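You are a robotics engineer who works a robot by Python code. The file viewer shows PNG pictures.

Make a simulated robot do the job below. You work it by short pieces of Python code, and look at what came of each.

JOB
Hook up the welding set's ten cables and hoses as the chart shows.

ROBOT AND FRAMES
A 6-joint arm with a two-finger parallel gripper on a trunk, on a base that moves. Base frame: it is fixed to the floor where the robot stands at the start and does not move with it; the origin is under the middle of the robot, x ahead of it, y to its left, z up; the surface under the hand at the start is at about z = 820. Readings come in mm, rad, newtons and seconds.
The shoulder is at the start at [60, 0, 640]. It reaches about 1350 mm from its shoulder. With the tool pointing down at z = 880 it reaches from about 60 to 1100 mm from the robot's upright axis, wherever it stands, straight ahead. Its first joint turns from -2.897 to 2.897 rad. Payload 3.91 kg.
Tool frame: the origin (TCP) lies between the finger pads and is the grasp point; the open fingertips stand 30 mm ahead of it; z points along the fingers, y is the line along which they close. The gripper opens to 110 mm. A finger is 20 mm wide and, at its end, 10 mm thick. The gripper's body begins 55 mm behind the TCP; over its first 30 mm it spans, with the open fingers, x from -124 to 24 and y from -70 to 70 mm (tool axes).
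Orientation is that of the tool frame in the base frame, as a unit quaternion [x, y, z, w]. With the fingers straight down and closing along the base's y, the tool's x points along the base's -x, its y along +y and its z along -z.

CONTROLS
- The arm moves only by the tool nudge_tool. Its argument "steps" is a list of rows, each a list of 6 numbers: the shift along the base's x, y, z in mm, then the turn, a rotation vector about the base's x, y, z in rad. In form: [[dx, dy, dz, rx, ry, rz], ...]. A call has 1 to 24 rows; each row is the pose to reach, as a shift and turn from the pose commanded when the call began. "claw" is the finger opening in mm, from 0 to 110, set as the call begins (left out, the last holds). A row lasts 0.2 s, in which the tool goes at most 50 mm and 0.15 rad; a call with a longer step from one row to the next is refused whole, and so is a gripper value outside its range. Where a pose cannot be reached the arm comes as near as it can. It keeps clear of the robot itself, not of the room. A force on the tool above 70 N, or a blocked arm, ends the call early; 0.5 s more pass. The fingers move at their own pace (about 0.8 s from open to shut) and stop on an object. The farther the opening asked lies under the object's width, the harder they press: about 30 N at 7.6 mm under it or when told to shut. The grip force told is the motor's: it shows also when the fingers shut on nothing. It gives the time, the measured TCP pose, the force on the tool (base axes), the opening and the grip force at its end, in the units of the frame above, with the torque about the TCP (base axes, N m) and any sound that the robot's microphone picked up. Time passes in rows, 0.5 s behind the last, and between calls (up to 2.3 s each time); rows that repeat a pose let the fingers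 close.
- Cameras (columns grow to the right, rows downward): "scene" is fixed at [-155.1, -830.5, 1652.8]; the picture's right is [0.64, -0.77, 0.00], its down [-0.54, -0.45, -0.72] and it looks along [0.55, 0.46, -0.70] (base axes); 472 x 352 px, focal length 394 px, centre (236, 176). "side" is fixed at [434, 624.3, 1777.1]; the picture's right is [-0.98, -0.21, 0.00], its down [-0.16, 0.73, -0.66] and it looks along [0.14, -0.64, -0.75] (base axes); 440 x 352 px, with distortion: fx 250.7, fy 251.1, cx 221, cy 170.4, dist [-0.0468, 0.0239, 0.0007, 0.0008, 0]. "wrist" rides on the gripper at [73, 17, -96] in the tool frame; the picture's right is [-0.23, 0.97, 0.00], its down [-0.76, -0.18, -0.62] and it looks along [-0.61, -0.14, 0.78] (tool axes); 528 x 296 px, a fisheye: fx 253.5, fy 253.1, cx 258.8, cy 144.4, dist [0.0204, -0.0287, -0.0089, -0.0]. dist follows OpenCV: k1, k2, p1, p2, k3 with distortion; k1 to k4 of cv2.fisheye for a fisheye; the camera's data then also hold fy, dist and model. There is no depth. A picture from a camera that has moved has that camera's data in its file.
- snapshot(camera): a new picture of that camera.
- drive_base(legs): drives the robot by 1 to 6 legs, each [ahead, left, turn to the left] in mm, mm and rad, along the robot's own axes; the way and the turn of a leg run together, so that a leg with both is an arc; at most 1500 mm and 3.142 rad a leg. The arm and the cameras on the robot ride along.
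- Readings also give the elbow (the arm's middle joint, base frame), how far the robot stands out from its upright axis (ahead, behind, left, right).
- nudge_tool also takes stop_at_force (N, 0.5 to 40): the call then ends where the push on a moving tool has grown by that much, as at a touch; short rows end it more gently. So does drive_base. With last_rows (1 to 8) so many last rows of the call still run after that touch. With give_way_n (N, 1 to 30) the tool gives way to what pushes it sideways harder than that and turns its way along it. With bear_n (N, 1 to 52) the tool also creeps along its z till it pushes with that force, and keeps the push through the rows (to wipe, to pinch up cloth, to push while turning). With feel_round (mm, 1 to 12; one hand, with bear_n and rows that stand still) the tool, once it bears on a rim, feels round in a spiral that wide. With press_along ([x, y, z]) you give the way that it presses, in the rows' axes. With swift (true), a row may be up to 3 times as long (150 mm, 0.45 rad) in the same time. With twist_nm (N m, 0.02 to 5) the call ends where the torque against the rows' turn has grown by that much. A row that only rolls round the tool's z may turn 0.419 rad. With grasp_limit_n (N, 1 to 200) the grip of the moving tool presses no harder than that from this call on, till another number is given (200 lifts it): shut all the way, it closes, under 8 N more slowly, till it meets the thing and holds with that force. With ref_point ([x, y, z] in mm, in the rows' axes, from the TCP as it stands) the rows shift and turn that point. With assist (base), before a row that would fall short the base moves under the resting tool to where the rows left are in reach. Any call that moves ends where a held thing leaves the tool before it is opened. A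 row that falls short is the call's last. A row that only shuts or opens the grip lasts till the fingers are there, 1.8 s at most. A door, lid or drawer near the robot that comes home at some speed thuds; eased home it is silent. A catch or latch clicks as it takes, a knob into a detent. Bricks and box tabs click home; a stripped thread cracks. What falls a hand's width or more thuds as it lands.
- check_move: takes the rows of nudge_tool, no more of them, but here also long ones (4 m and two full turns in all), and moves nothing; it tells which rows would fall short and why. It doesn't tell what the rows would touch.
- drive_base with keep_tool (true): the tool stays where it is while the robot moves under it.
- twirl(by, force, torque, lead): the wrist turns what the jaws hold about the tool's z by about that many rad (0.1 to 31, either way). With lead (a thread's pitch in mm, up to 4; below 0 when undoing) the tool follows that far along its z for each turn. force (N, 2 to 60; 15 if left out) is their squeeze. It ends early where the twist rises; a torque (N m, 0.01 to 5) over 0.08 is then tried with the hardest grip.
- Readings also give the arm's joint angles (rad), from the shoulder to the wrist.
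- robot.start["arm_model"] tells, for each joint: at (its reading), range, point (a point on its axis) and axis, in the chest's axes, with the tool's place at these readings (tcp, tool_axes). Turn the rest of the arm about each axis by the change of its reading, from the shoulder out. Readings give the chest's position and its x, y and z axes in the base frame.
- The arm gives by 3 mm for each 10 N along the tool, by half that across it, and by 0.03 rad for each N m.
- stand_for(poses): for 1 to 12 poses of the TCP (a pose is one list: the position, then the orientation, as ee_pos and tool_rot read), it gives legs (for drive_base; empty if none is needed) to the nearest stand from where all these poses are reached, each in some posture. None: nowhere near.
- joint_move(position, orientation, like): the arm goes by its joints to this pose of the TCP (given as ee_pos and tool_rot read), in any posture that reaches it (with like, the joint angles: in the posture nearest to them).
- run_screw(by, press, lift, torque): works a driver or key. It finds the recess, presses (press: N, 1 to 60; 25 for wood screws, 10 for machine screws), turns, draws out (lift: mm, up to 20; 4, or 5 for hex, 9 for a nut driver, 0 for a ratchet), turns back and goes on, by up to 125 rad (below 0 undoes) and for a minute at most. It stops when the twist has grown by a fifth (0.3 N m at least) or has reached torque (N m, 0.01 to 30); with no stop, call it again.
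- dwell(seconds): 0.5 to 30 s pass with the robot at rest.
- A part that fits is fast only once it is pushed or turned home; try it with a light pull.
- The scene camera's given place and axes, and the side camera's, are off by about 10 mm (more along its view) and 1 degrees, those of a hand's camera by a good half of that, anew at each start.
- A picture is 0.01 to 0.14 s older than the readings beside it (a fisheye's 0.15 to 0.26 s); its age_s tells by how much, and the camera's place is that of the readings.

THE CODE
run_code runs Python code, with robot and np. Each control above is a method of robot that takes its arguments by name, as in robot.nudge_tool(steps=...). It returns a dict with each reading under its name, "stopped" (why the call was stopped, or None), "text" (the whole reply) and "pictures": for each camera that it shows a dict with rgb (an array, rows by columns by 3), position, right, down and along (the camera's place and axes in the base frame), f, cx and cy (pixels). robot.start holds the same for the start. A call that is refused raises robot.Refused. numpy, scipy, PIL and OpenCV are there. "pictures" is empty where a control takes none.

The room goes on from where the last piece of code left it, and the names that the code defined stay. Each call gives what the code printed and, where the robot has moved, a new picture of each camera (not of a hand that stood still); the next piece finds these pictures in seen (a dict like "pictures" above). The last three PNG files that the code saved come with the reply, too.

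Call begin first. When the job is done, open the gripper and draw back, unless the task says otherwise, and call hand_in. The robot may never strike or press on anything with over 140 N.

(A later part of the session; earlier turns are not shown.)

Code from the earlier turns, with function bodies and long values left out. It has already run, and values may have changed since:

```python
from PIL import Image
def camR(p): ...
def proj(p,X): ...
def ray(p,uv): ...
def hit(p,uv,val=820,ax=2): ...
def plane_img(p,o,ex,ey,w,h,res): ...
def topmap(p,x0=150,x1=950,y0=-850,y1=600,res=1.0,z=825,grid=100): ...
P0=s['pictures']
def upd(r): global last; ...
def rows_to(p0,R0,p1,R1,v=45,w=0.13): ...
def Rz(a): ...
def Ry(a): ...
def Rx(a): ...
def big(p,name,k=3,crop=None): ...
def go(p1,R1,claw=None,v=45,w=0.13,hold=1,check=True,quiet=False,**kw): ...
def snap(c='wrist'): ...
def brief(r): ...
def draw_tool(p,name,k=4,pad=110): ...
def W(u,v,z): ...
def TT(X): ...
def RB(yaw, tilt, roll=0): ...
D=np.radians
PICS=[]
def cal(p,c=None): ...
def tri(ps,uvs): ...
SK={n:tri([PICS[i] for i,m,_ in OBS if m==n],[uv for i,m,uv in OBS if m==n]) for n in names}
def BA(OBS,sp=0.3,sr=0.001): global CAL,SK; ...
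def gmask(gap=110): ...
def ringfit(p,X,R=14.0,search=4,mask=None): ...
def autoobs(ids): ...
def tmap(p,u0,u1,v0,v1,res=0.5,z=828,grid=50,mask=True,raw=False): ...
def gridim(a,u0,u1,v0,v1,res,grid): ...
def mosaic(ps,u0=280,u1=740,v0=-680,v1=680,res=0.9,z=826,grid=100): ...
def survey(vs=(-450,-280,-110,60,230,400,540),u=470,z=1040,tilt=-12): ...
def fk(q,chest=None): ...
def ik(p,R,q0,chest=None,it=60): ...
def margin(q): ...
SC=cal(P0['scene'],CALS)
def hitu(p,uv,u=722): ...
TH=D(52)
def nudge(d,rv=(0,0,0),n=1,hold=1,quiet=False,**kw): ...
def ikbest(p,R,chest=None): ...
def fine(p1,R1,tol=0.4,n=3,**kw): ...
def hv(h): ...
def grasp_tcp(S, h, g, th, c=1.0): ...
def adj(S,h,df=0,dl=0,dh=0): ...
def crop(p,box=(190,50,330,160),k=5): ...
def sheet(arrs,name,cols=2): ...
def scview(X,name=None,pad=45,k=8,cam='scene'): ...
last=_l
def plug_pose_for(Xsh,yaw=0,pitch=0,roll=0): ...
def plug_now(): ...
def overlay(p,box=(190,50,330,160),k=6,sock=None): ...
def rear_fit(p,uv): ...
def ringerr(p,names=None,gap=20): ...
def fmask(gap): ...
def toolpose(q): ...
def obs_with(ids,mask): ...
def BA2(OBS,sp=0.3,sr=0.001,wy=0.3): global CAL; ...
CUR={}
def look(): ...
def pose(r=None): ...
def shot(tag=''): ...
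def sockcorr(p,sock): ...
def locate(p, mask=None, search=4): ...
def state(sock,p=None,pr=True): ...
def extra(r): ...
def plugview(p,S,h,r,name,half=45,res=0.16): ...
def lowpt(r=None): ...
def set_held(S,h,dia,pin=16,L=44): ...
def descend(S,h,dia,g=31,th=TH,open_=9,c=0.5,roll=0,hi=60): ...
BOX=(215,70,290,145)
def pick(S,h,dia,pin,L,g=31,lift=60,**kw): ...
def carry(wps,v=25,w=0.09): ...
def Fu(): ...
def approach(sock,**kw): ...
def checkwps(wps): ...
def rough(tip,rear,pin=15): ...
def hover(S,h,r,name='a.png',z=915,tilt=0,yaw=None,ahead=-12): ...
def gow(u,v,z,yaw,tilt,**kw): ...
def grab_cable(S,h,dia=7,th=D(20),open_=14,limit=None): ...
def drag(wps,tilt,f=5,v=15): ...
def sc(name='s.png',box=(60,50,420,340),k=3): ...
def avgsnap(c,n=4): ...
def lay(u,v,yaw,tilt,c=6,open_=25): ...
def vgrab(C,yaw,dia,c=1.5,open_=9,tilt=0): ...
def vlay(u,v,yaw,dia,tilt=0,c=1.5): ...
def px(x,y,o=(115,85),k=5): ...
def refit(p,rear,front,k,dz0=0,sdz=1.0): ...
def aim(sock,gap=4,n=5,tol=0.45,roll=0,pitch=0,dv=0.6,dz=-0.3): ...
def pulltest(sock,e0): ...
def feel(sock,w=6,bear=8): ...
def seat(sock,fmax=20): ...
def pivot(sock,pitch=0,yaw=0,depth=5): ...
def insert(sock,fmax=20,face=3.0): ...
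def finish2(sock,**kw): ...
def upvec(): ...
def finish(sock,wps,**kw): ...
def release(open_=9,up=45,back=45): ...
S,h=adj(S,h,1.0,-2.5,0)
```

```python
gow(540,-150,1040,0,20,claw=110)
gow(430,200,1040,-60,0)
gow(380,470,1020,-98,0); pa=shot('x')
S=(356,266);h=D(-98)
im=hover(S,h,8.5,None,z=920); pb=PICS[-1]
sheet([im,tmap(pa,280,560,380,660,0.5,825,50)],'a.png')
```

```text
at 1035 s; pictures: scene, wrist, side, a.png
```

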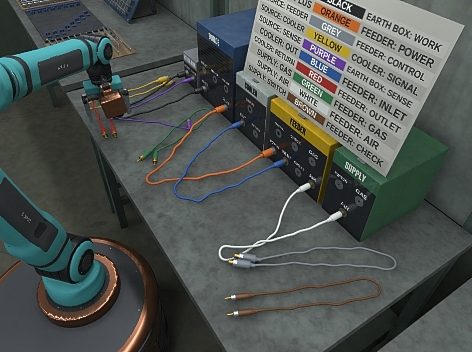

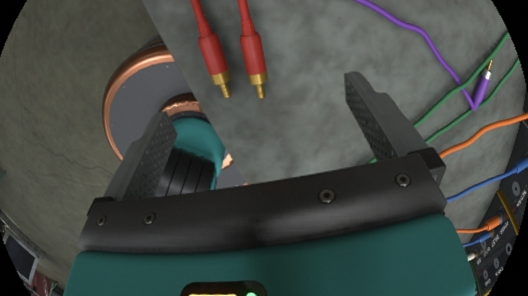

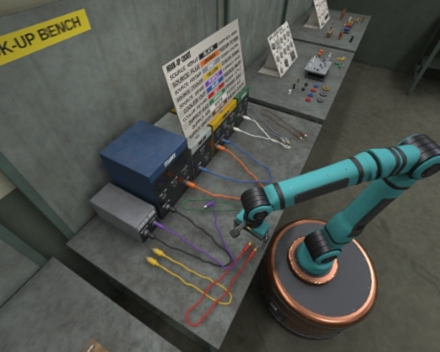

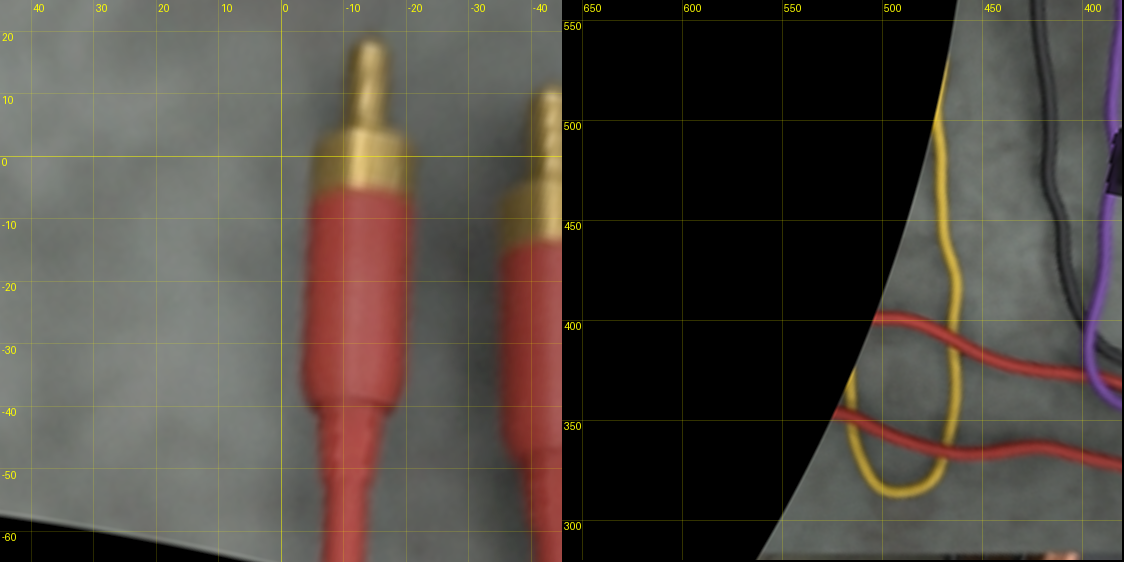

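```python
S,h=adj(S,h,3,-12.9,-2.8)
gow(350,290,940,-101,35)
pick(S,h,17.4,15.5,43,g=30,open_=4.5)
```

```text
Traceback (most recent call last):
  File "code95", line 4, in <module>
    pick(S,h,17.4,15.5,43,g=30,open_=4.5)
    ~~~~^^^^^^^^^^^^^^^^^^^^^^^^^^^^^^^^^
  File "code29", line 18, in pick
    P,R=descend(S,h,dia,g,**kw)
        ~~~~~~~^^^^^^^^^^^^^^^^
  File "code29", line 10, in descend
    go(P+[0,0,hi],R,claw=dia+open_,quiet=True,hold=2)
    ~~^^^^^^^^^^^^^^^^^^^^^^^^^^^^^^^^^^^^^^^^^^^^^^^
  File "code4", line 14, in go
    if not t.startswith('every row'): raise Exception(t)
                                      ^^^^^^^^^^^^^^^^^^
Exception: would fall short: row 2, 3 (row 2: the arm would meet the robot's body; short by 12.0 mm and 0.087 rad; no clear posture reaches the last pose from here; it does with the base 0.0 mm ahead and 100.0 to the left; it does with the tool turned by [0.227, -0.122, 0.0] rad about the base axes; with assist the robot looks for a place from which the rows are in reach)
at 1037 s; pictures: scene, wrist, side
```

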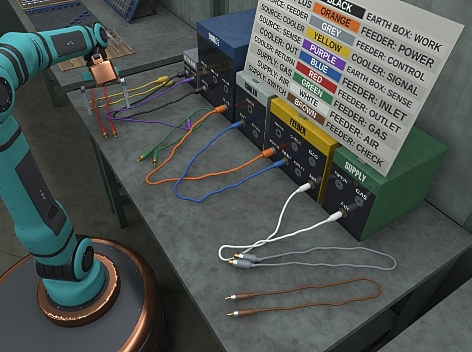

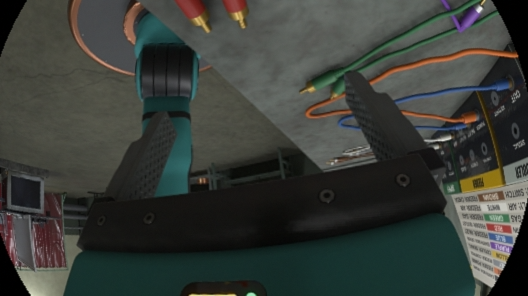

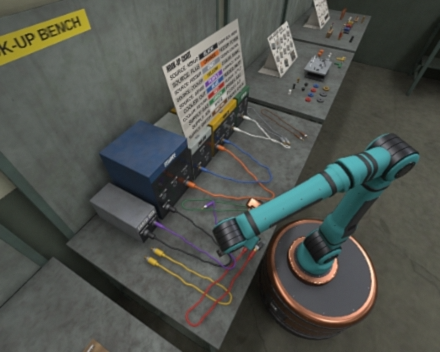

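```python
def chest_at(u,v):
    cp=np.array(last['chest position']); b=np.array(last['robot x, y, heading'][:2]+[0])
    return cp-b+W(u,v,0),np.array(last['chest axes']).T
for bv in (0,150,250,350):
    ch=chest_at(-20,bv); out=[]
    for P,R in [(grasp_tcp(S,h,30,TH),RB(h,TH)),(grasp_tcp(S,h,30,TH)+[0,0,80],RB(h,TH)),plug_pose_for(W(450,200,1100),D(-60)),plug_pose_for(SK['C_RETURN']),plug_pose_for(SK['F_OUTLET'])]:
        out.append(np.round(ikbest(P,R,ch)[[0,3,4,5,6]],2))
    print(bv,*out)
big(P0['scene'],'a.png',4,(0,120,240,352))
```

```text
0 [-0.61  2.08 -0.38  1.84  2.74] [-0.61  1.98 -0.4   1.98  2.68] [-0.56  1.83 -0.87  1.8   1.83] [ 0.4   2.19  0.43  0.18 -0.48] [ 0.81  2.08  1.06  0.45 -1.34]
150 [-0.41  2.27 -0.52  1.75  2.58] [-0.41  2.17 -0.54  1.9   2.5 ] [-0.29  1.96 -0.91  1.62  1.63] [ 0.69  2.13  1.    0.37 -1.22] [ 1.02  1.92  1.08  0.63 -1.48]
250 [-0.22  2.36 -0.64  1.68  2.44] [-0.22  2.25 -0.66  1.81  2.34] [-0.04  2.02 -0.9   1.43  1.45] [ 0.86  2.05  1.08  0.49 -1.38] [ 1.12  1.77  1.06  0.73 -1.51]
350 [ 0.02  2.42 -0.78  1.55  2.27] [ 0.02  2.31 -0.78  1.68  2.15] [ 0.27  2.03 -0.84  1.2   1.23] [ 1.    1.94  1.08  0.61 -1.47] [ 1.21  1.6   1.02  0.82 -1.5 ]
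at 1037 s; pictures: a.png
```

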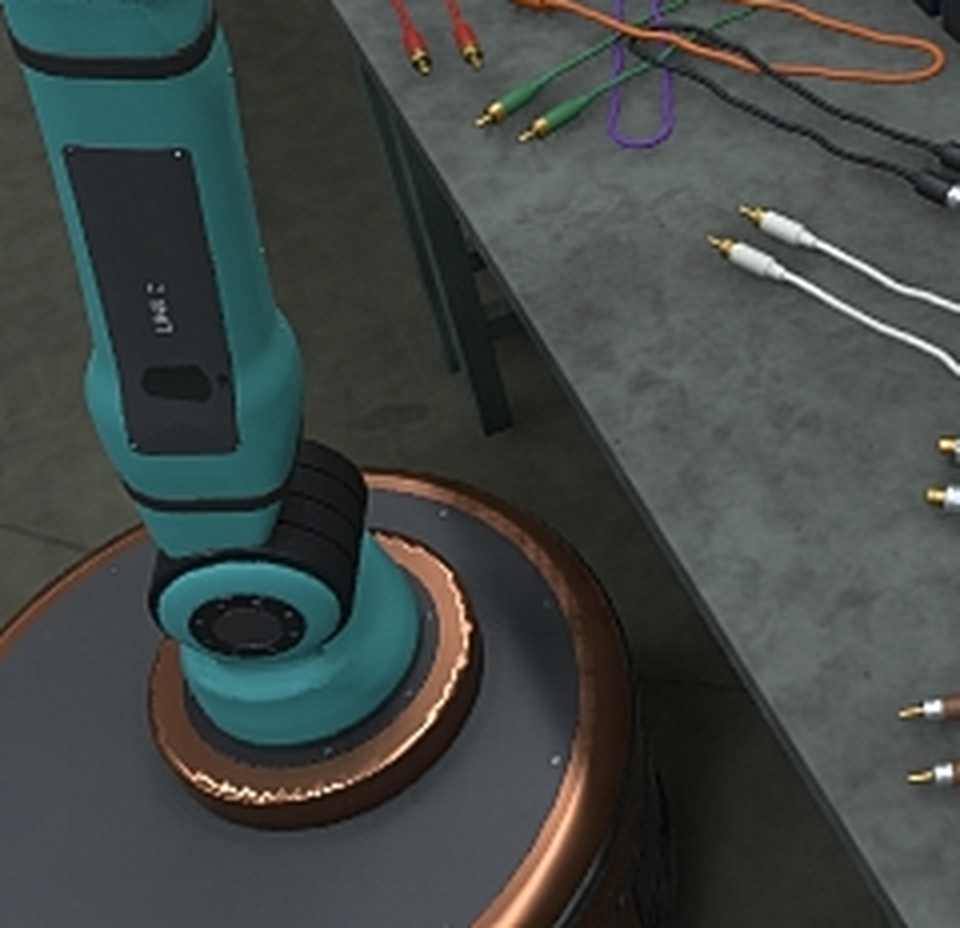

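```python
gow(400,200,1080,-60,10)
def drive_to(u,v):
    b=last['robot x, y, heading']; d=W(u,v,0)-np.array([b[0],b[1],0]); d=Rz(-b[2])@d
    r=upd(robot.drive_base(legs=[[float(d[0]),float(d[1]),float(-b[2])]])); print(r['robot x, y, heading'],TT([*r['robot x, y, heading'][:2],0]),r['stopped'],extra(r))
drive_to(-20,250)
gow(540,120,1000,0,40); p=shot('x'); L,n,c=locate(p,mask=gmask(),search=8); print(n,TT(L['tp']-p['tp']),c[3:]*1000)
gow(420,260,1020,-60,10)
hover(S,h,8.5,'a.png',z=920);
```

```text
[59.0, 246.5, 0.003] [-16.972 252.894   0.   ] None 
8 [-0.004 -1.24  -0.951] [-1.721 -0.207  0.711]
at 1049 s; pictures: scene, wrist, side, a.png
```

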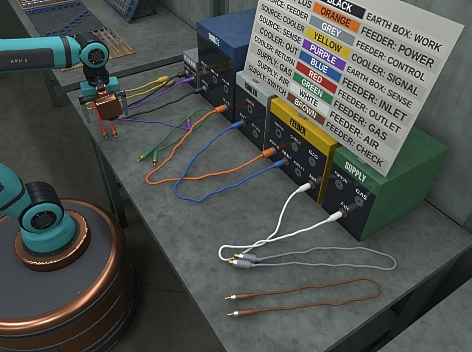

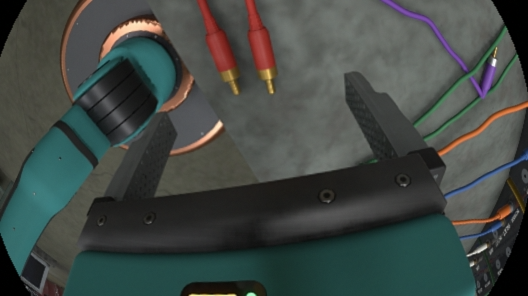

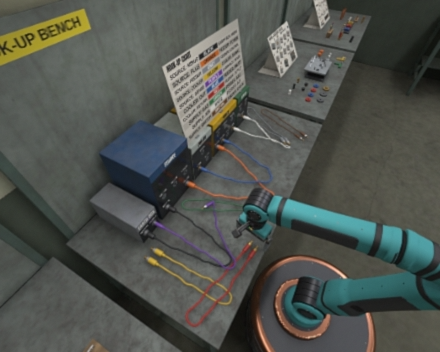

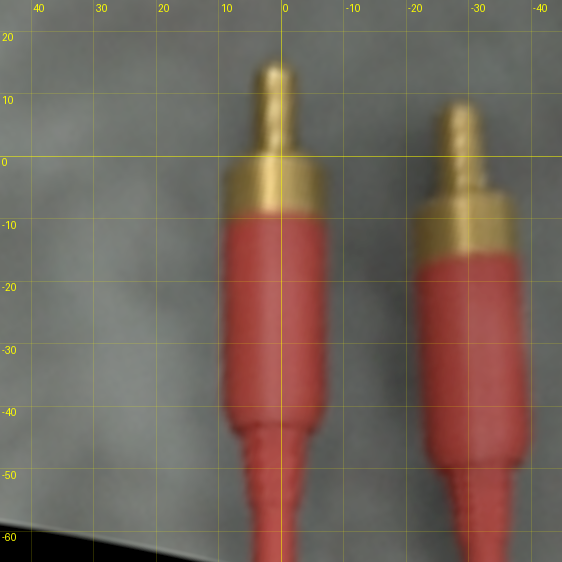

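```python
S,h=adj(S,h,-0.7,1.0,0)
pick(S,h,17.4,15.5,43,g=30,open_=4.5,hi=50,lift=50)
```

```text
err [-0.751 -2.093 -1.611] low -1.2 F [0.3, -0.3, -0.3] [-0.01, 0.01, 0.0] q [-0.223, -0.229, 0.0, 2.363, -0.642, 1.676, 2.445]
held [-13.968   0.7    50.199] 52.43262483334277
gap 15.7 30.6 [0.4, 0.3, -0.3]
at 1061 s; pictures: scene, wrist, side, a.png
```

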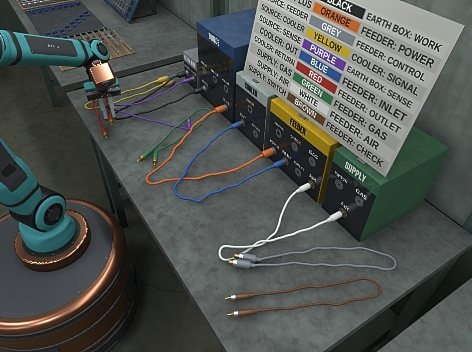

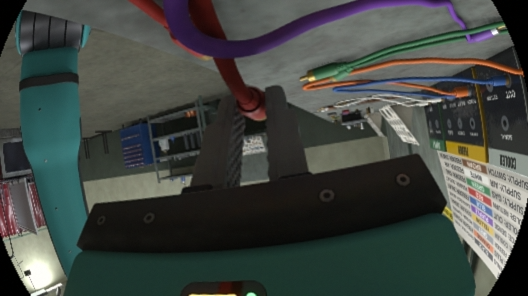

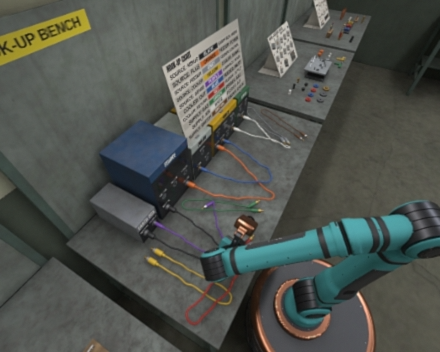

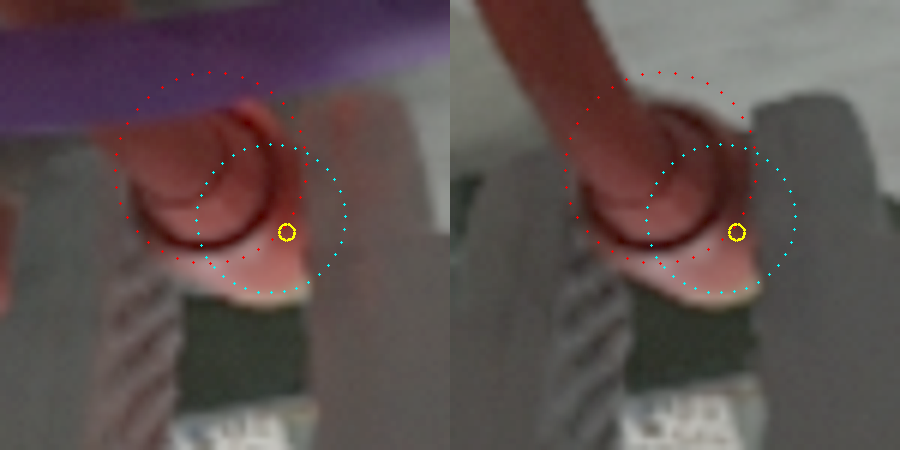

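```python
refit(PICS[-1],(204,177),[(265,308),(300,300)],6,dz0=1.0,sdz=1.5)
carry([(290,240,880,-101),(290,230,930,-90)],v=15)
big(look(),'a.png',1.5); sc(box=(60,60,240,200),k=4)
```

```text
shoulder up 1.62 pitch 0.7 y -0.3 res [ 0.3 -0.1  0.3 -0.2  0.4 -0.7]
at 1063 s; pictures: scene, wrist, side, a.png, s.png
```

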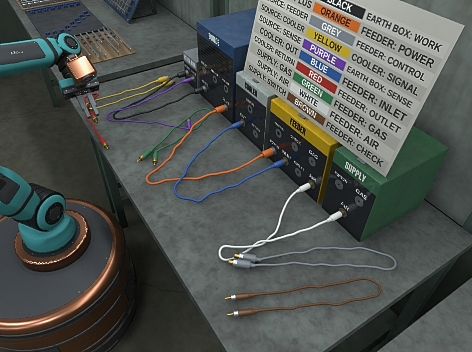

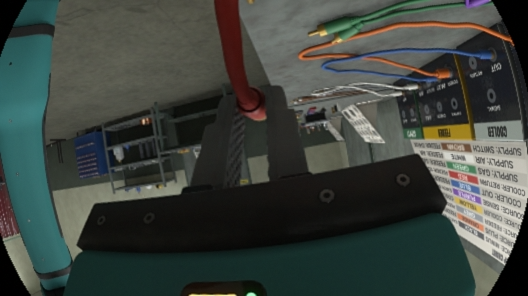

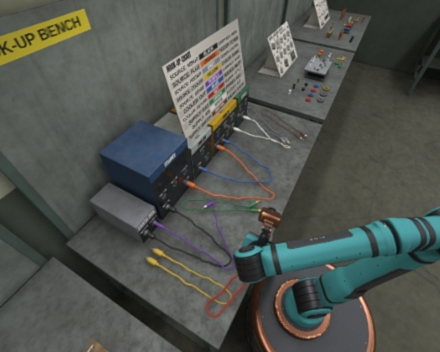

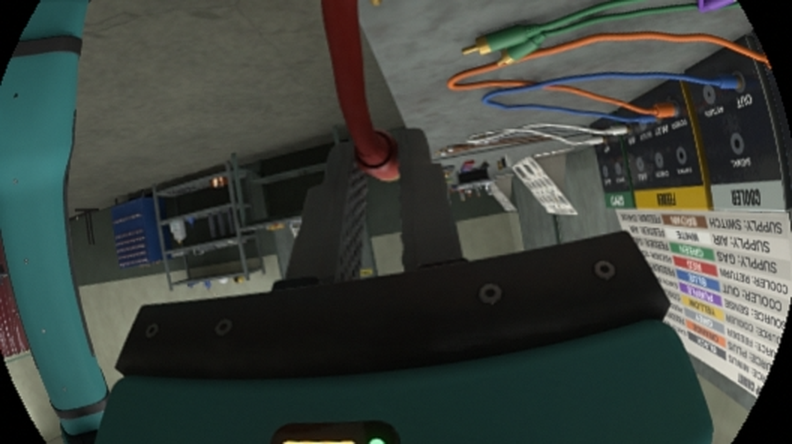

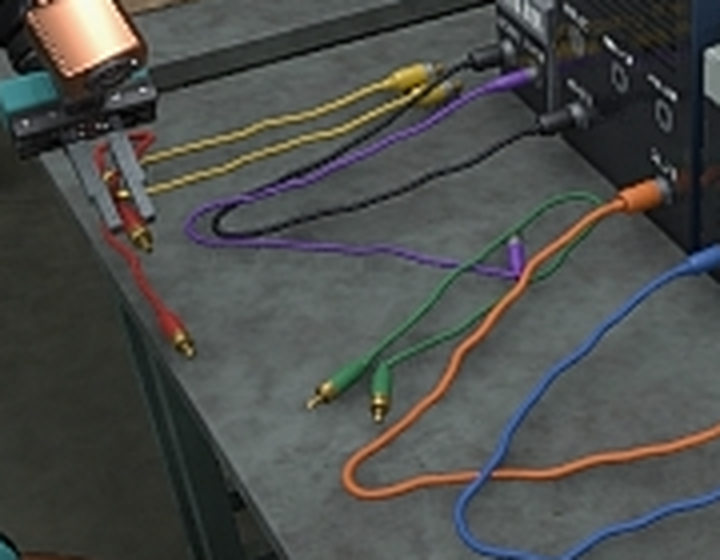

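```python
carry([(400,220,980,-85),(470,150,1060,-75)],v=15)
sc(box=(60,60,240,200),k=4)
```

```text
at 1068 s; pictures: scene, wrist, side, s.png
```

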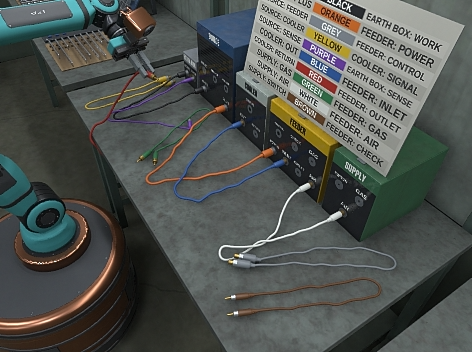

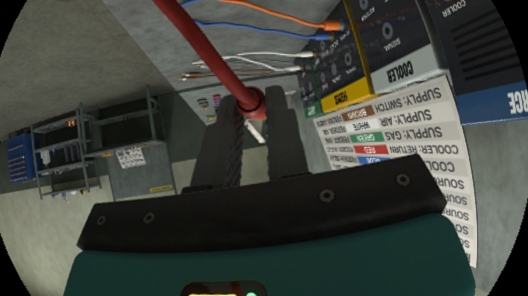

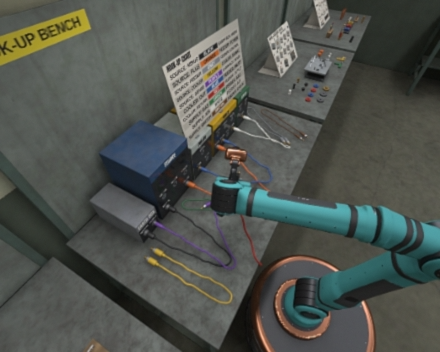

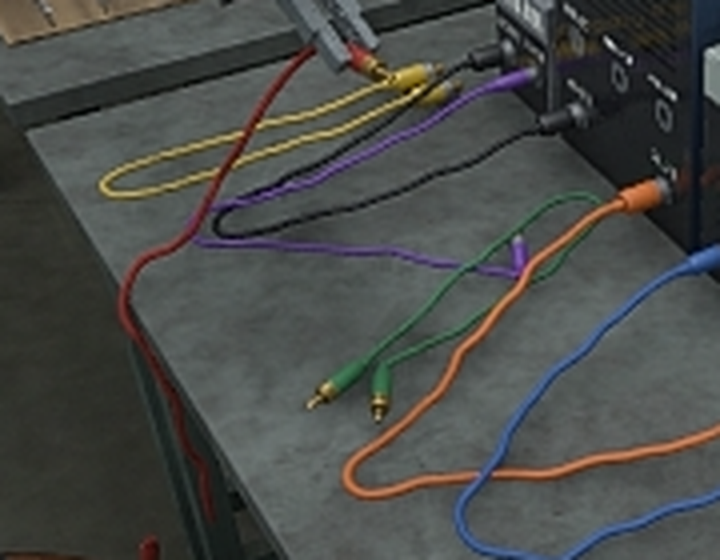

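```python
r=upd(robot.dwell(seconds=4)); print(extra(r),r['mean force'])
a=snap('scene'); b=snap('side')
sheet([Image.fromarray(a['rgb']).crop((40,90,180,260)).resize((560,680),Image.LANCZOS),Image.fromarray(b['rgb']).crop((190,180,330,350)).resize((560,680),Image.LANCZOS)],'a.png')
for w in ([(420,230,1250,-50),(420,200,1400,-20)],[(420,230,1250,-50),(500,100,1380,-30),(560,-80,1380,-30)]): print(checkwps(w))
```

```text
[-0.26, 0.11, -1.0]
every row is in reach
every row is in reach
at 1076 s; pictures: scene, wrist, side, a.png
```

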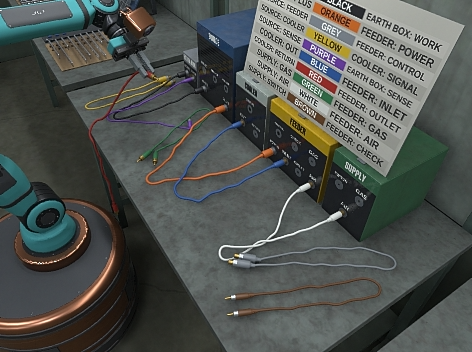

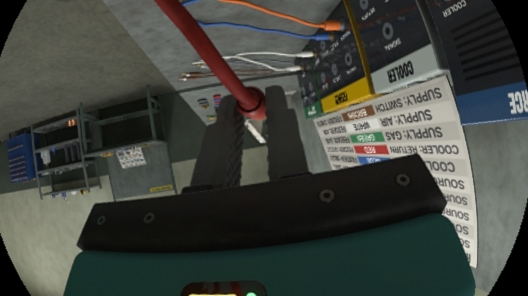

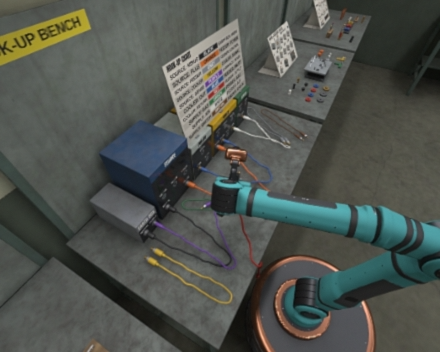

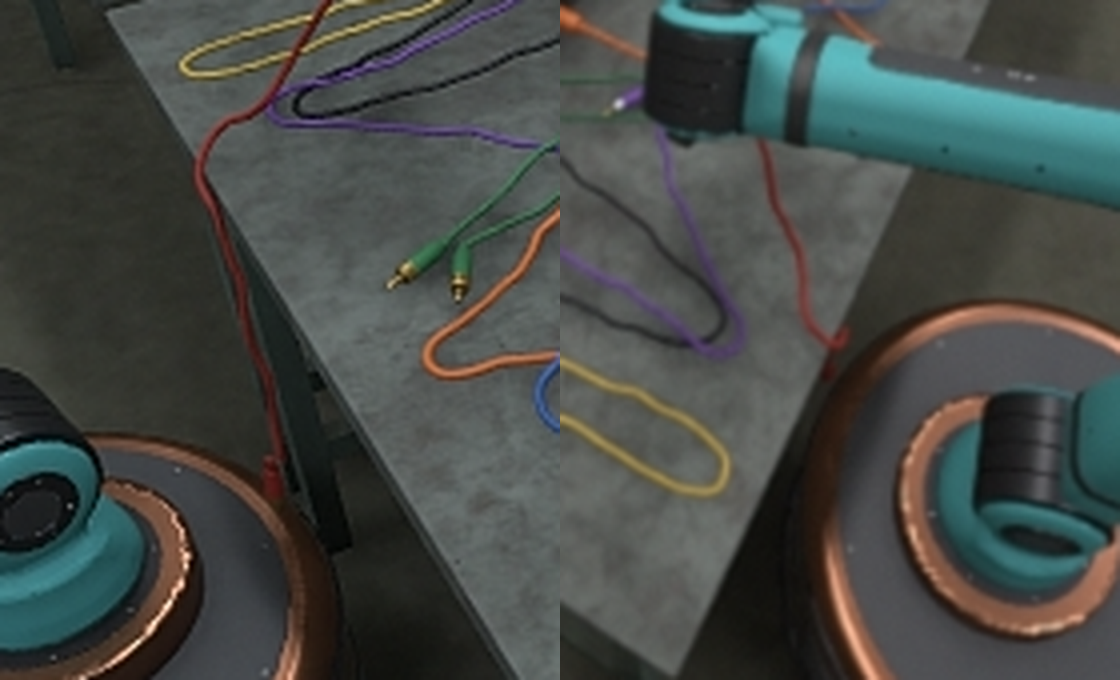

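```python
def cgo(u,v,z,hd,pitch=0,f=3.5,vel=12):
    r=go(*plug_pose_for(W(u,v,z),D(hd),D(pitch)),v=vel,w=0.05,quiet=True,hold=0,stop_at_force=f)
    print((u,v,z),np.round(TT(r['wrist_force']),1),r['finger_gap'],extra(r)); return not r['stopped']
ok=cgo(420,230,1250,-50) and cgo(390,250,1420,-20,15)
sc(box=(30,0,230,230),k=3)
p0,R0=pose()
for z,pi in [(1560,25),(1620,35),(1680,40)]:
    P,R=plug_pose_for(W(390,250,z),D(-10),D(pi)); print(z,robot.check_move(steps=rows_to(p0,R0,P,R))['text'][:100])
```

```text
(420, 230, 1250) [-0.1 -0.8  0. ] 15.7 
(390, 250, 1420) [ 0.6  0.2 -1.8] 15.7 
1560 every row is in reach
1620 every row is in reach
1680 every row is in reach
at 1094 s; pictures: scene, wrist, side, s.png
```

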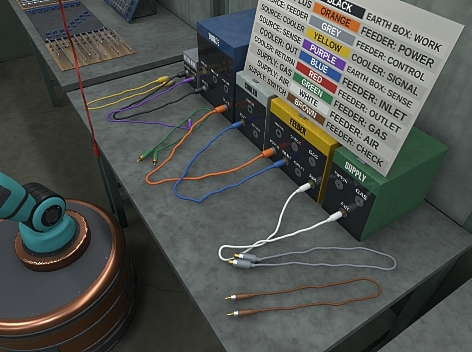

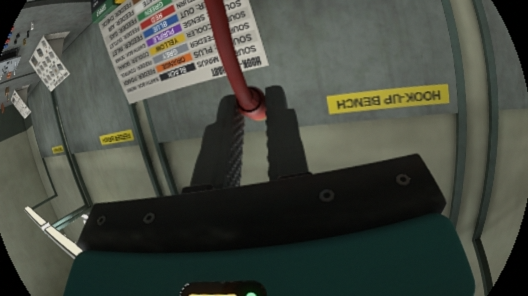

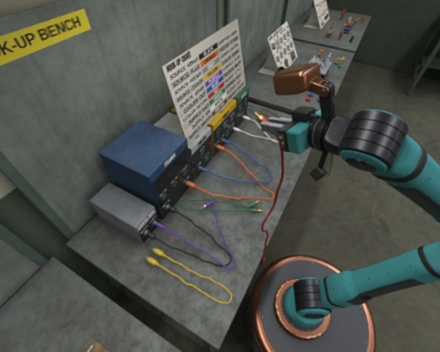

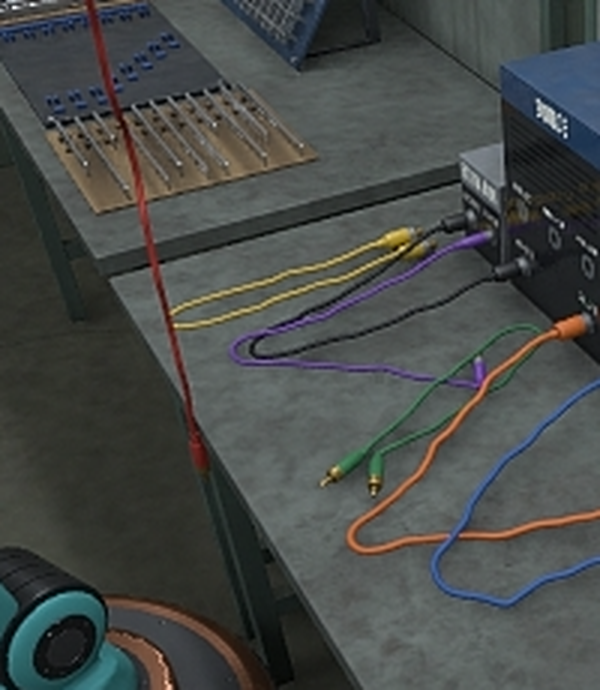

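```python
ok=cgo(370,250,1520,-10,25) and cgo(370,250,1640,-10,40)
if ok: ok=cgo(430,250,1640,-10,40,vel=6)
r=upd(robot.dwell(seconds=3)); print(extra(r),r['joint angles'])
sc(box=(30,0,230,230),k=3)
```

```text
(370, 250, 1520) [ 1.3  0.6 -1.2] 15.7 
(370, 250, 1640) [ 0.4  0.2 -1. ] 15.7 
(430, 250, 1640) [-0.4 -0.5 -0.8] 15.7 
 [0.159, -0.435, 0.0, 1.215, -0.44, 0.808, 0.304]
at 1111 s; pictures: scene, wrist, side, s.png
```

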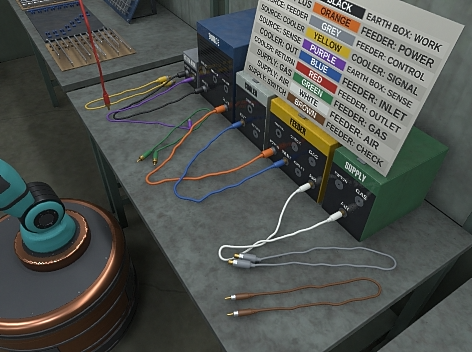

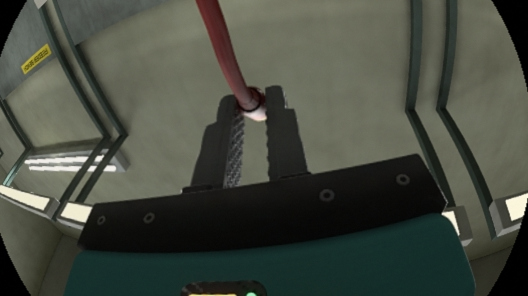

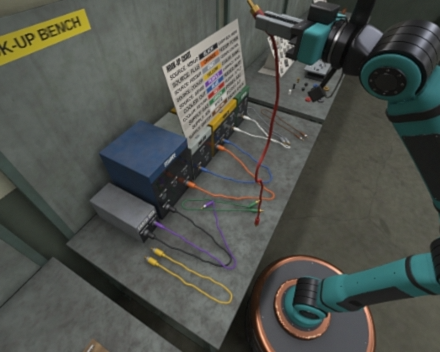

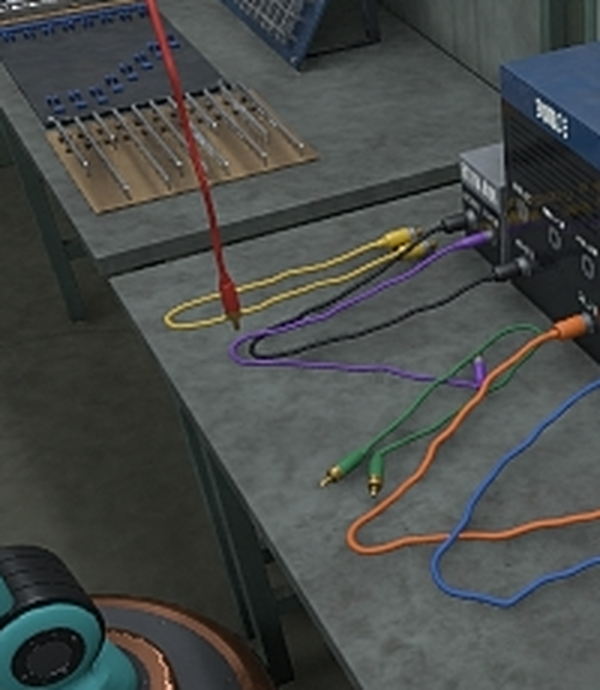

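```python
d=ray(SC,(108,110))[0]; 
for u in (350,370,390):
    t=(u-TT(SC['position'])[0])/TT(d)[0]; print(TT(SC['position']+t*d))
print(TT(tri([SC,P0['side']],[(108,110),(257,226)])))
drive_to(-20,-100)
r=upd(robot.dwell(seconds=2)); print(TT(plug_now()[0]))
p0,R0=pose()
for u,z,pi in [(620,1620,40),(640,1600,40),(620,1560,35)]:
    P,R=plug_pose_for(W(u,-250,z),D(-10),D(pi)); print(u,z,robot.check_move(steps=rows_to(p0,R0,P,R))['text'][:100])
```

```text
[350.    300.288 904.052]
[370.    389.968 845.857]
[390.    479.647 787.663]
[339.368 255.27  933.194]
[-54.3, -80.2, -0.003] [-27.994 -92.719   0.   ] None 
[ 420.952 -101.365 1643.122]
620 1620 every row is in reach
640 1600 every row is in reach
620 1560 every row is in reach
at 1116 s; pictures: scene, wrist, side
```

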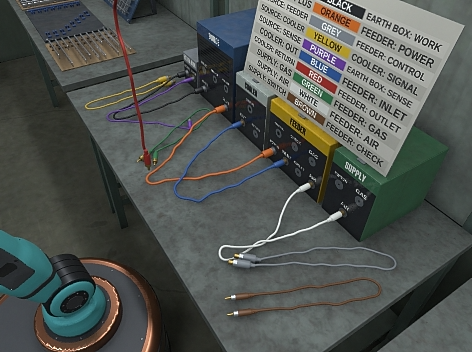

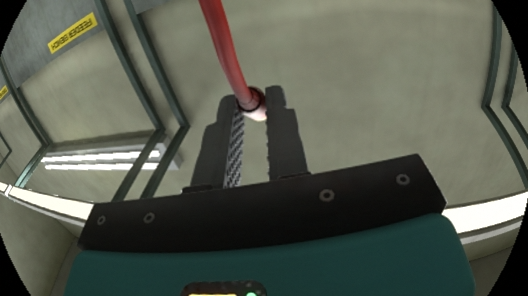

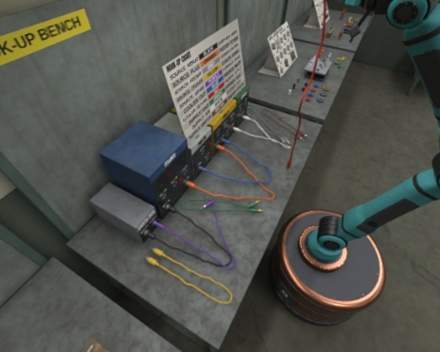

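```python
ok=cgo(670,-262,1610,-10,40,vel=8)
upd(robot.dwell(seconds=4))
ok=ok and cgo(670,-262,1530,-10,35,vel=8) and cgo(630,-262,1480,-10,30,vel=8) and cgo(560,-255,1400,-10,20,vel=8)
sc(box=(150,120,330,280),k=4)
```

```text
(670, -262, 1610) [-0.  -0.9 -1. ] 15.7 
(670, -262, 1530) [ 0.4  0.4 -1.8] 15.7 
(630, -262, 1480) [ 0.  -0.1 -0.8] 15.7 
(560, -255, 1400) [-0.4  0.8 -1.3] 15.7
at 1150 s; pictures: scene, wrist, side, s.png
```

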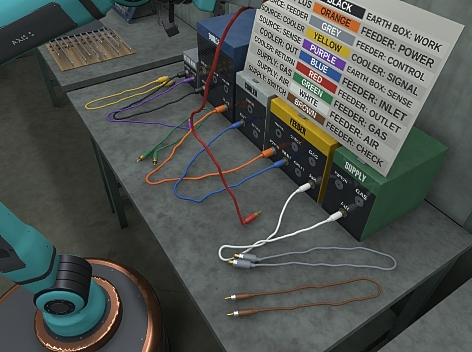

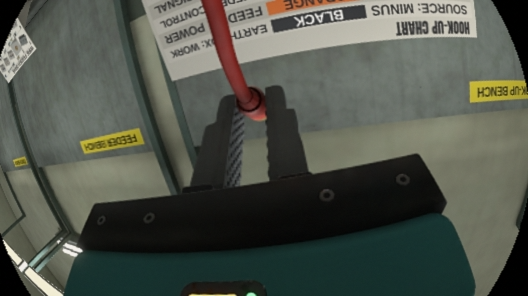

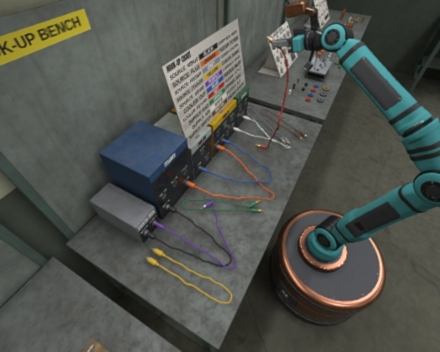

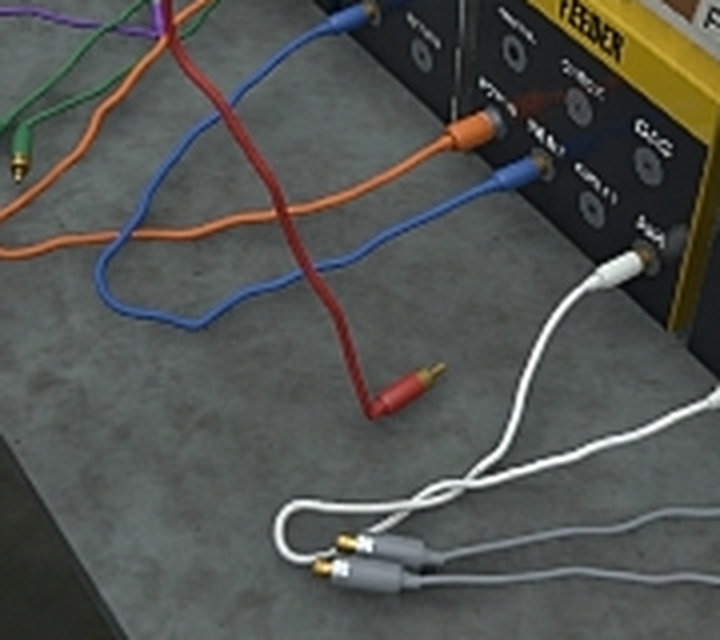

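```python
ok=cgo(480,-190,1270,-5,10,vel=15) and cgo(480,-110,1140,0,0,vel=15) and cgo(560,-40,1010,0,0,vel=15) and cgo(650,-24,910,0,0,vel=15)
if ok: approach('C_RETURN').save('b.png')
```

```text
(480, -190, 1270) [-0.6 -0.4 -1.1] 15.7 
(480, -110, 1140) [ 0.4  0.1 -0.1] 15.7 
(560, -40, 1010) [-0.1 -0.3  0.1] 15.7 
(650, -24, 910) [ 0.3 -0.5  0.1] 15.7 
  tip du -3.0 dv 0.33 dz -1.42 | gap 18.5 | yaw -0.1 pitch -0.3 | n 5 | F [-0.  -0.1 -0.2] M [-0.01 -0.   -0.01] grip 15.7
at 1188 s; pictures: scene, wrist, side, b.png
```

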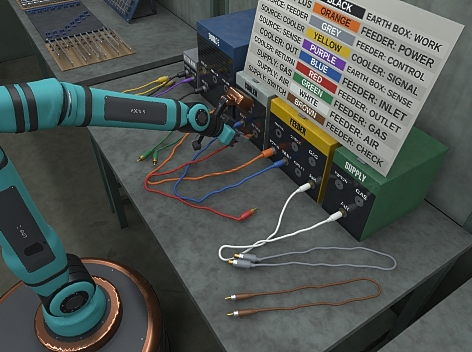

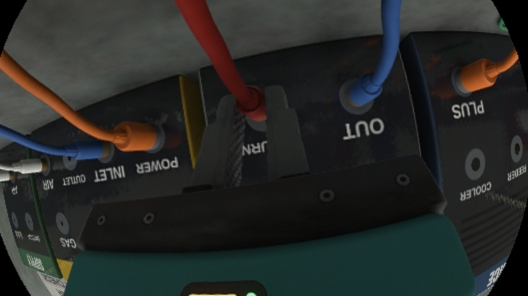

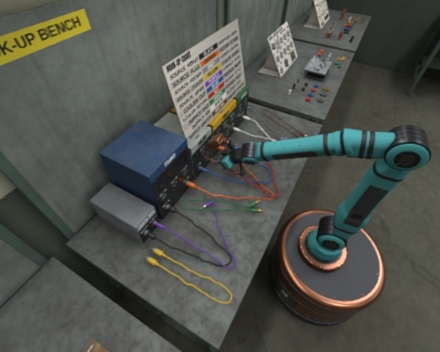

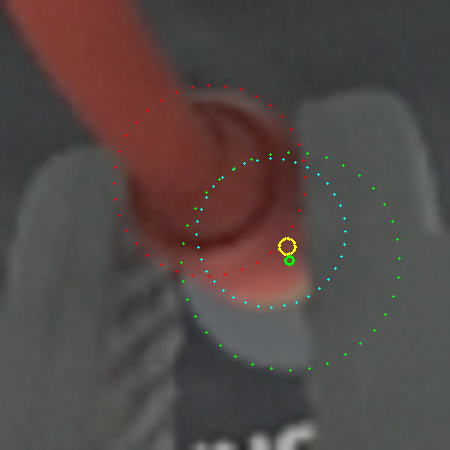

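```python
def finish2(sock,**kw):
    aim(sock,**kw); ok=insert(sock); o2=overlay(CUR['loc'],BOX,6,sock)
    if ok: release()
    else: o2.save('b.png')
    return ok
if finish2('C_RETURN',dz=0):
    gow(560,-60,1000,0,25,claw=110)
    S,h=rough((261,210),(243,219))
    hover(S,h,8.5,'a.png',z=925,tilt=5,ahead=-15)
```

```text
tip du -3.9 dv 0.65 dz -0.00 | gap 19.4 | yaw -0.1 pitch 0.3 | n 5 | F [-0.  -0.1 -0.5] M [-0.01  0.01 -0.01] grip 15.7 
  tip du 4.2 dv 0.39 dz -0.52 | gap 11.3 | yaw -0.1 pitch 0.2 | n 6 | F [-2.8  0.   0.3] M [ 0.02  0.03 -0.01] grip 15.7 
  tip du 8.0 dv 0.41 dz -0.47 | gap 7.5 | yaw -0.3 pitch -0.1 | n 5 | F [-3.5 -1.7 -1.8] M [-0.05  0.16 -0.08] grip 15.7 
  tip du 10.5 dv 0.40 dz -0.46 | gap 5.0 | yaw -0.4 pitch -0.3 | n 5 | F [-8.4 -2.7 -2.4] M [-0.03  0.29 -0.14] grip 15.7 
  tip du 13.9 dv 0.36 dz -0.44 | gap 1.6 | yaw -0.3 pitch -0.4 | n 5 | F [-10.5  -1.7  -3.3] M [-0.03  0.33 -0.11] grip 15.7 
  tip du 15.3 dv 0.43 dz -0.39 | gap 0.2 | yaw -0.2 pitch -0.3 | n 5 | F [-10.5  -0.3  -2.4] M [0.01 0.34 0.01] grip 15.7 heard: snap
  tip du 15.8 dv 0.39 dz -0.41 | gap -0.3 | yaw -0.4 pitch -0.4 | n 6 | F [-11.3  -2.4  -2.6] M [-0.03  0.35 -0.1 ] grip 15.7 
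  tip du 15.9 dv 0.44 dz -0.38 | gap -0.4 | yaw -0.3 pitch -0.3 | n 6 | F [-15.2  -2.5  -0.3] M [-0.01  0.29 -0.08] grip 15.7 
  tip du 15.7 dv 0.41 dz -0.29 | gap -0.2 | yaw -0.1 pitch 0.2 | n 6 | F [ 7.7 -0.6 -2.5] M [ 0.02  0.02 -0.03] grip 15.7 
SEATED C_RETURN pull 7.7 moved -0.16
released after push -6.9  [0.0, 0.1, -0.5]
[ 552. -276.] 1
at 1213 s; pictures: scene, wrist, side, a.png
```

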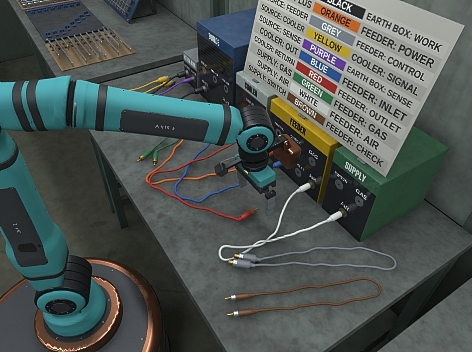

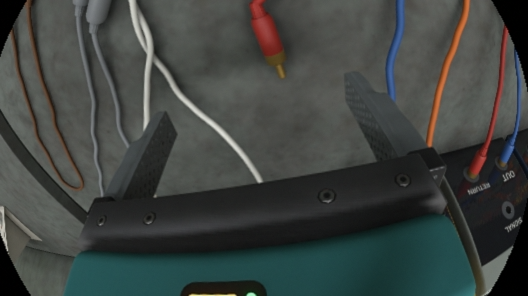

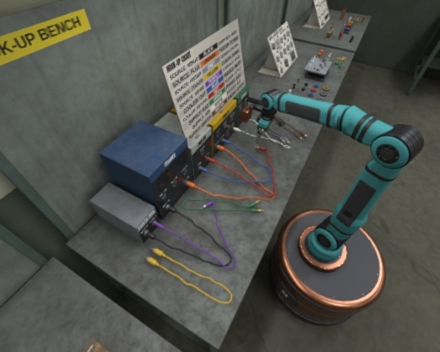

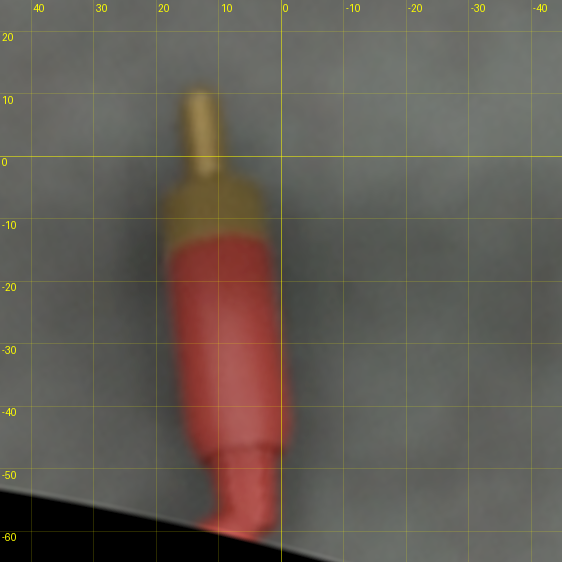

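```python
S,h=adj(S,h,-5.3,11,6)
pick(S,h,17.4,15.5,43,g=30)
```

```text
err [ 1.382 -1.613  0.121] low 0.5 F [0.0, 0.1, -0.6] [-0.01, -0.03, -0.04] q [0.902, -0.269, 0.0, 2.391, 1.178, 0.595, -1.597]
held [-12.612   0.7    48.458] 51.7830813329944
gap 15.1 29.9 [-0.6, 0.3, 0.5]
at 1225 s; pictures: scene, wrist, side, a.png
```

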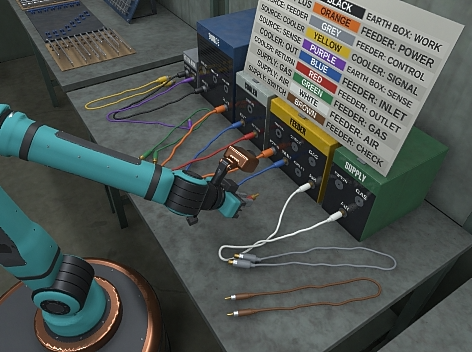

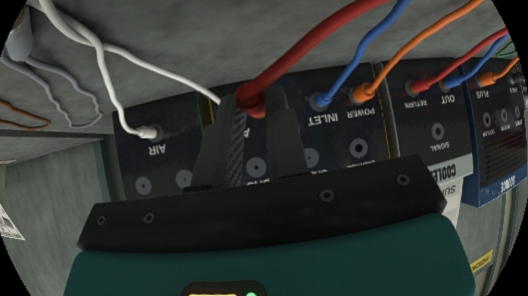

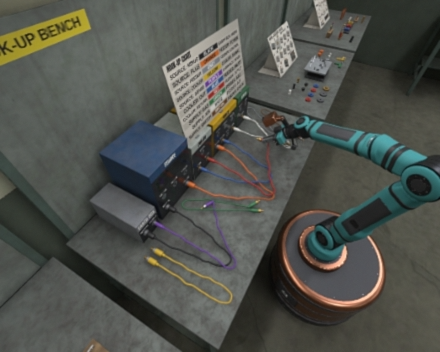

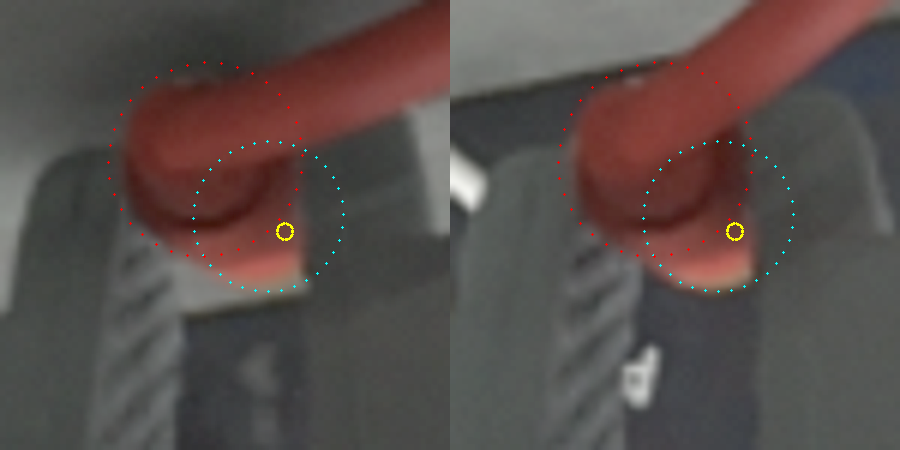

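```python
if finish('F_OUTLET',[(600,-250,905,0),(660,-241,890,0)],dz=-0.1):
    gow(540,-300,1060,0,20,claw=110)
    SV=survey(vs=(-460,-300,-130,40,220,400),u=480,z=1070,tilt=-7)
    mosaic(SV).save('m.png')
```

```text
tip du -3.2 dv 0.87 dz 0.21 | gap 18.7 | yaw 0.2 pitch 0.2 | n 3 | F [-0.   0.2 -0.5] M [-0.03 -0.01  0.01] grip 15.1 
  tip du 4.5 dv 0.76 dz 0.25 | gap 11.0 | yaw 0.4 pitch 0.1 | n 3 | F [-4.6  1.   0.3] M [0.02 0.08 0.03] grip 15.1 
  tip du 8.4 dv 0.76 dz 0.25 | gap 7.1 | yaw 0.4 pitch 0.1 | n 3 | F [-5.2  0.8  0.4] M [0.02 0.12 0.03] grip 15.1 
  tip du 10.2 dv 0.83 dz 0.20 | gap 5.3 | yaw 0.3 pitch -0.1 | n 3 | F [-11.7   1.3   1. ] M [-0.    0.11  0.02] grip 15.1 
  tip du 12.5 dv 0.88 dz 0.13 | gap 3.0 | yaw 0.2 pitch -0.2 | n 3 | F [-10.2   1.    1. ] M [-0.    0.11 -0.03] grip 15.1 
  tip du 13.4 dv 0.84 dz 0.14 | gap 2.1 | yaw 0.1 pitch 0.1 | n 3 | F [-9.7 -0.6  1.5] M [-0.01  0.09 -0.07] grip 15.1 heard: snap
  tip du 14.8 dv 0.92 dz 0.15 | gap 0.7 | yaw 0.3 pitch -0.0 | n 3 | F [-10.2   0.4   1.9] M [0.04 0.14 0.01] grip 15.1 
  tip du 14.9 dv 0.87 dz 0.04 | gap 0.6 | yaw 0.2 pitch -0.3 | n 3 | F [-15.4   1.1   1.6] M [0.02 0.25 0.  ] grip 15.1 
  tip du 14.6 dv 0.81 dz 0.17 | gap 0.9 | yaw 0.2 pitch 0.5 | n 3 | F [6.9 0.  1.3] M [ 0.02 -0.2   0.06] grip 15.1 
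SEATED F_OUTLET pull 6.9 moved -0.27
released after push -6.2  [0.4, 0.2, 0.5]
at 1268 s; pictures: scene, wrist, side, b.png, m.png
```

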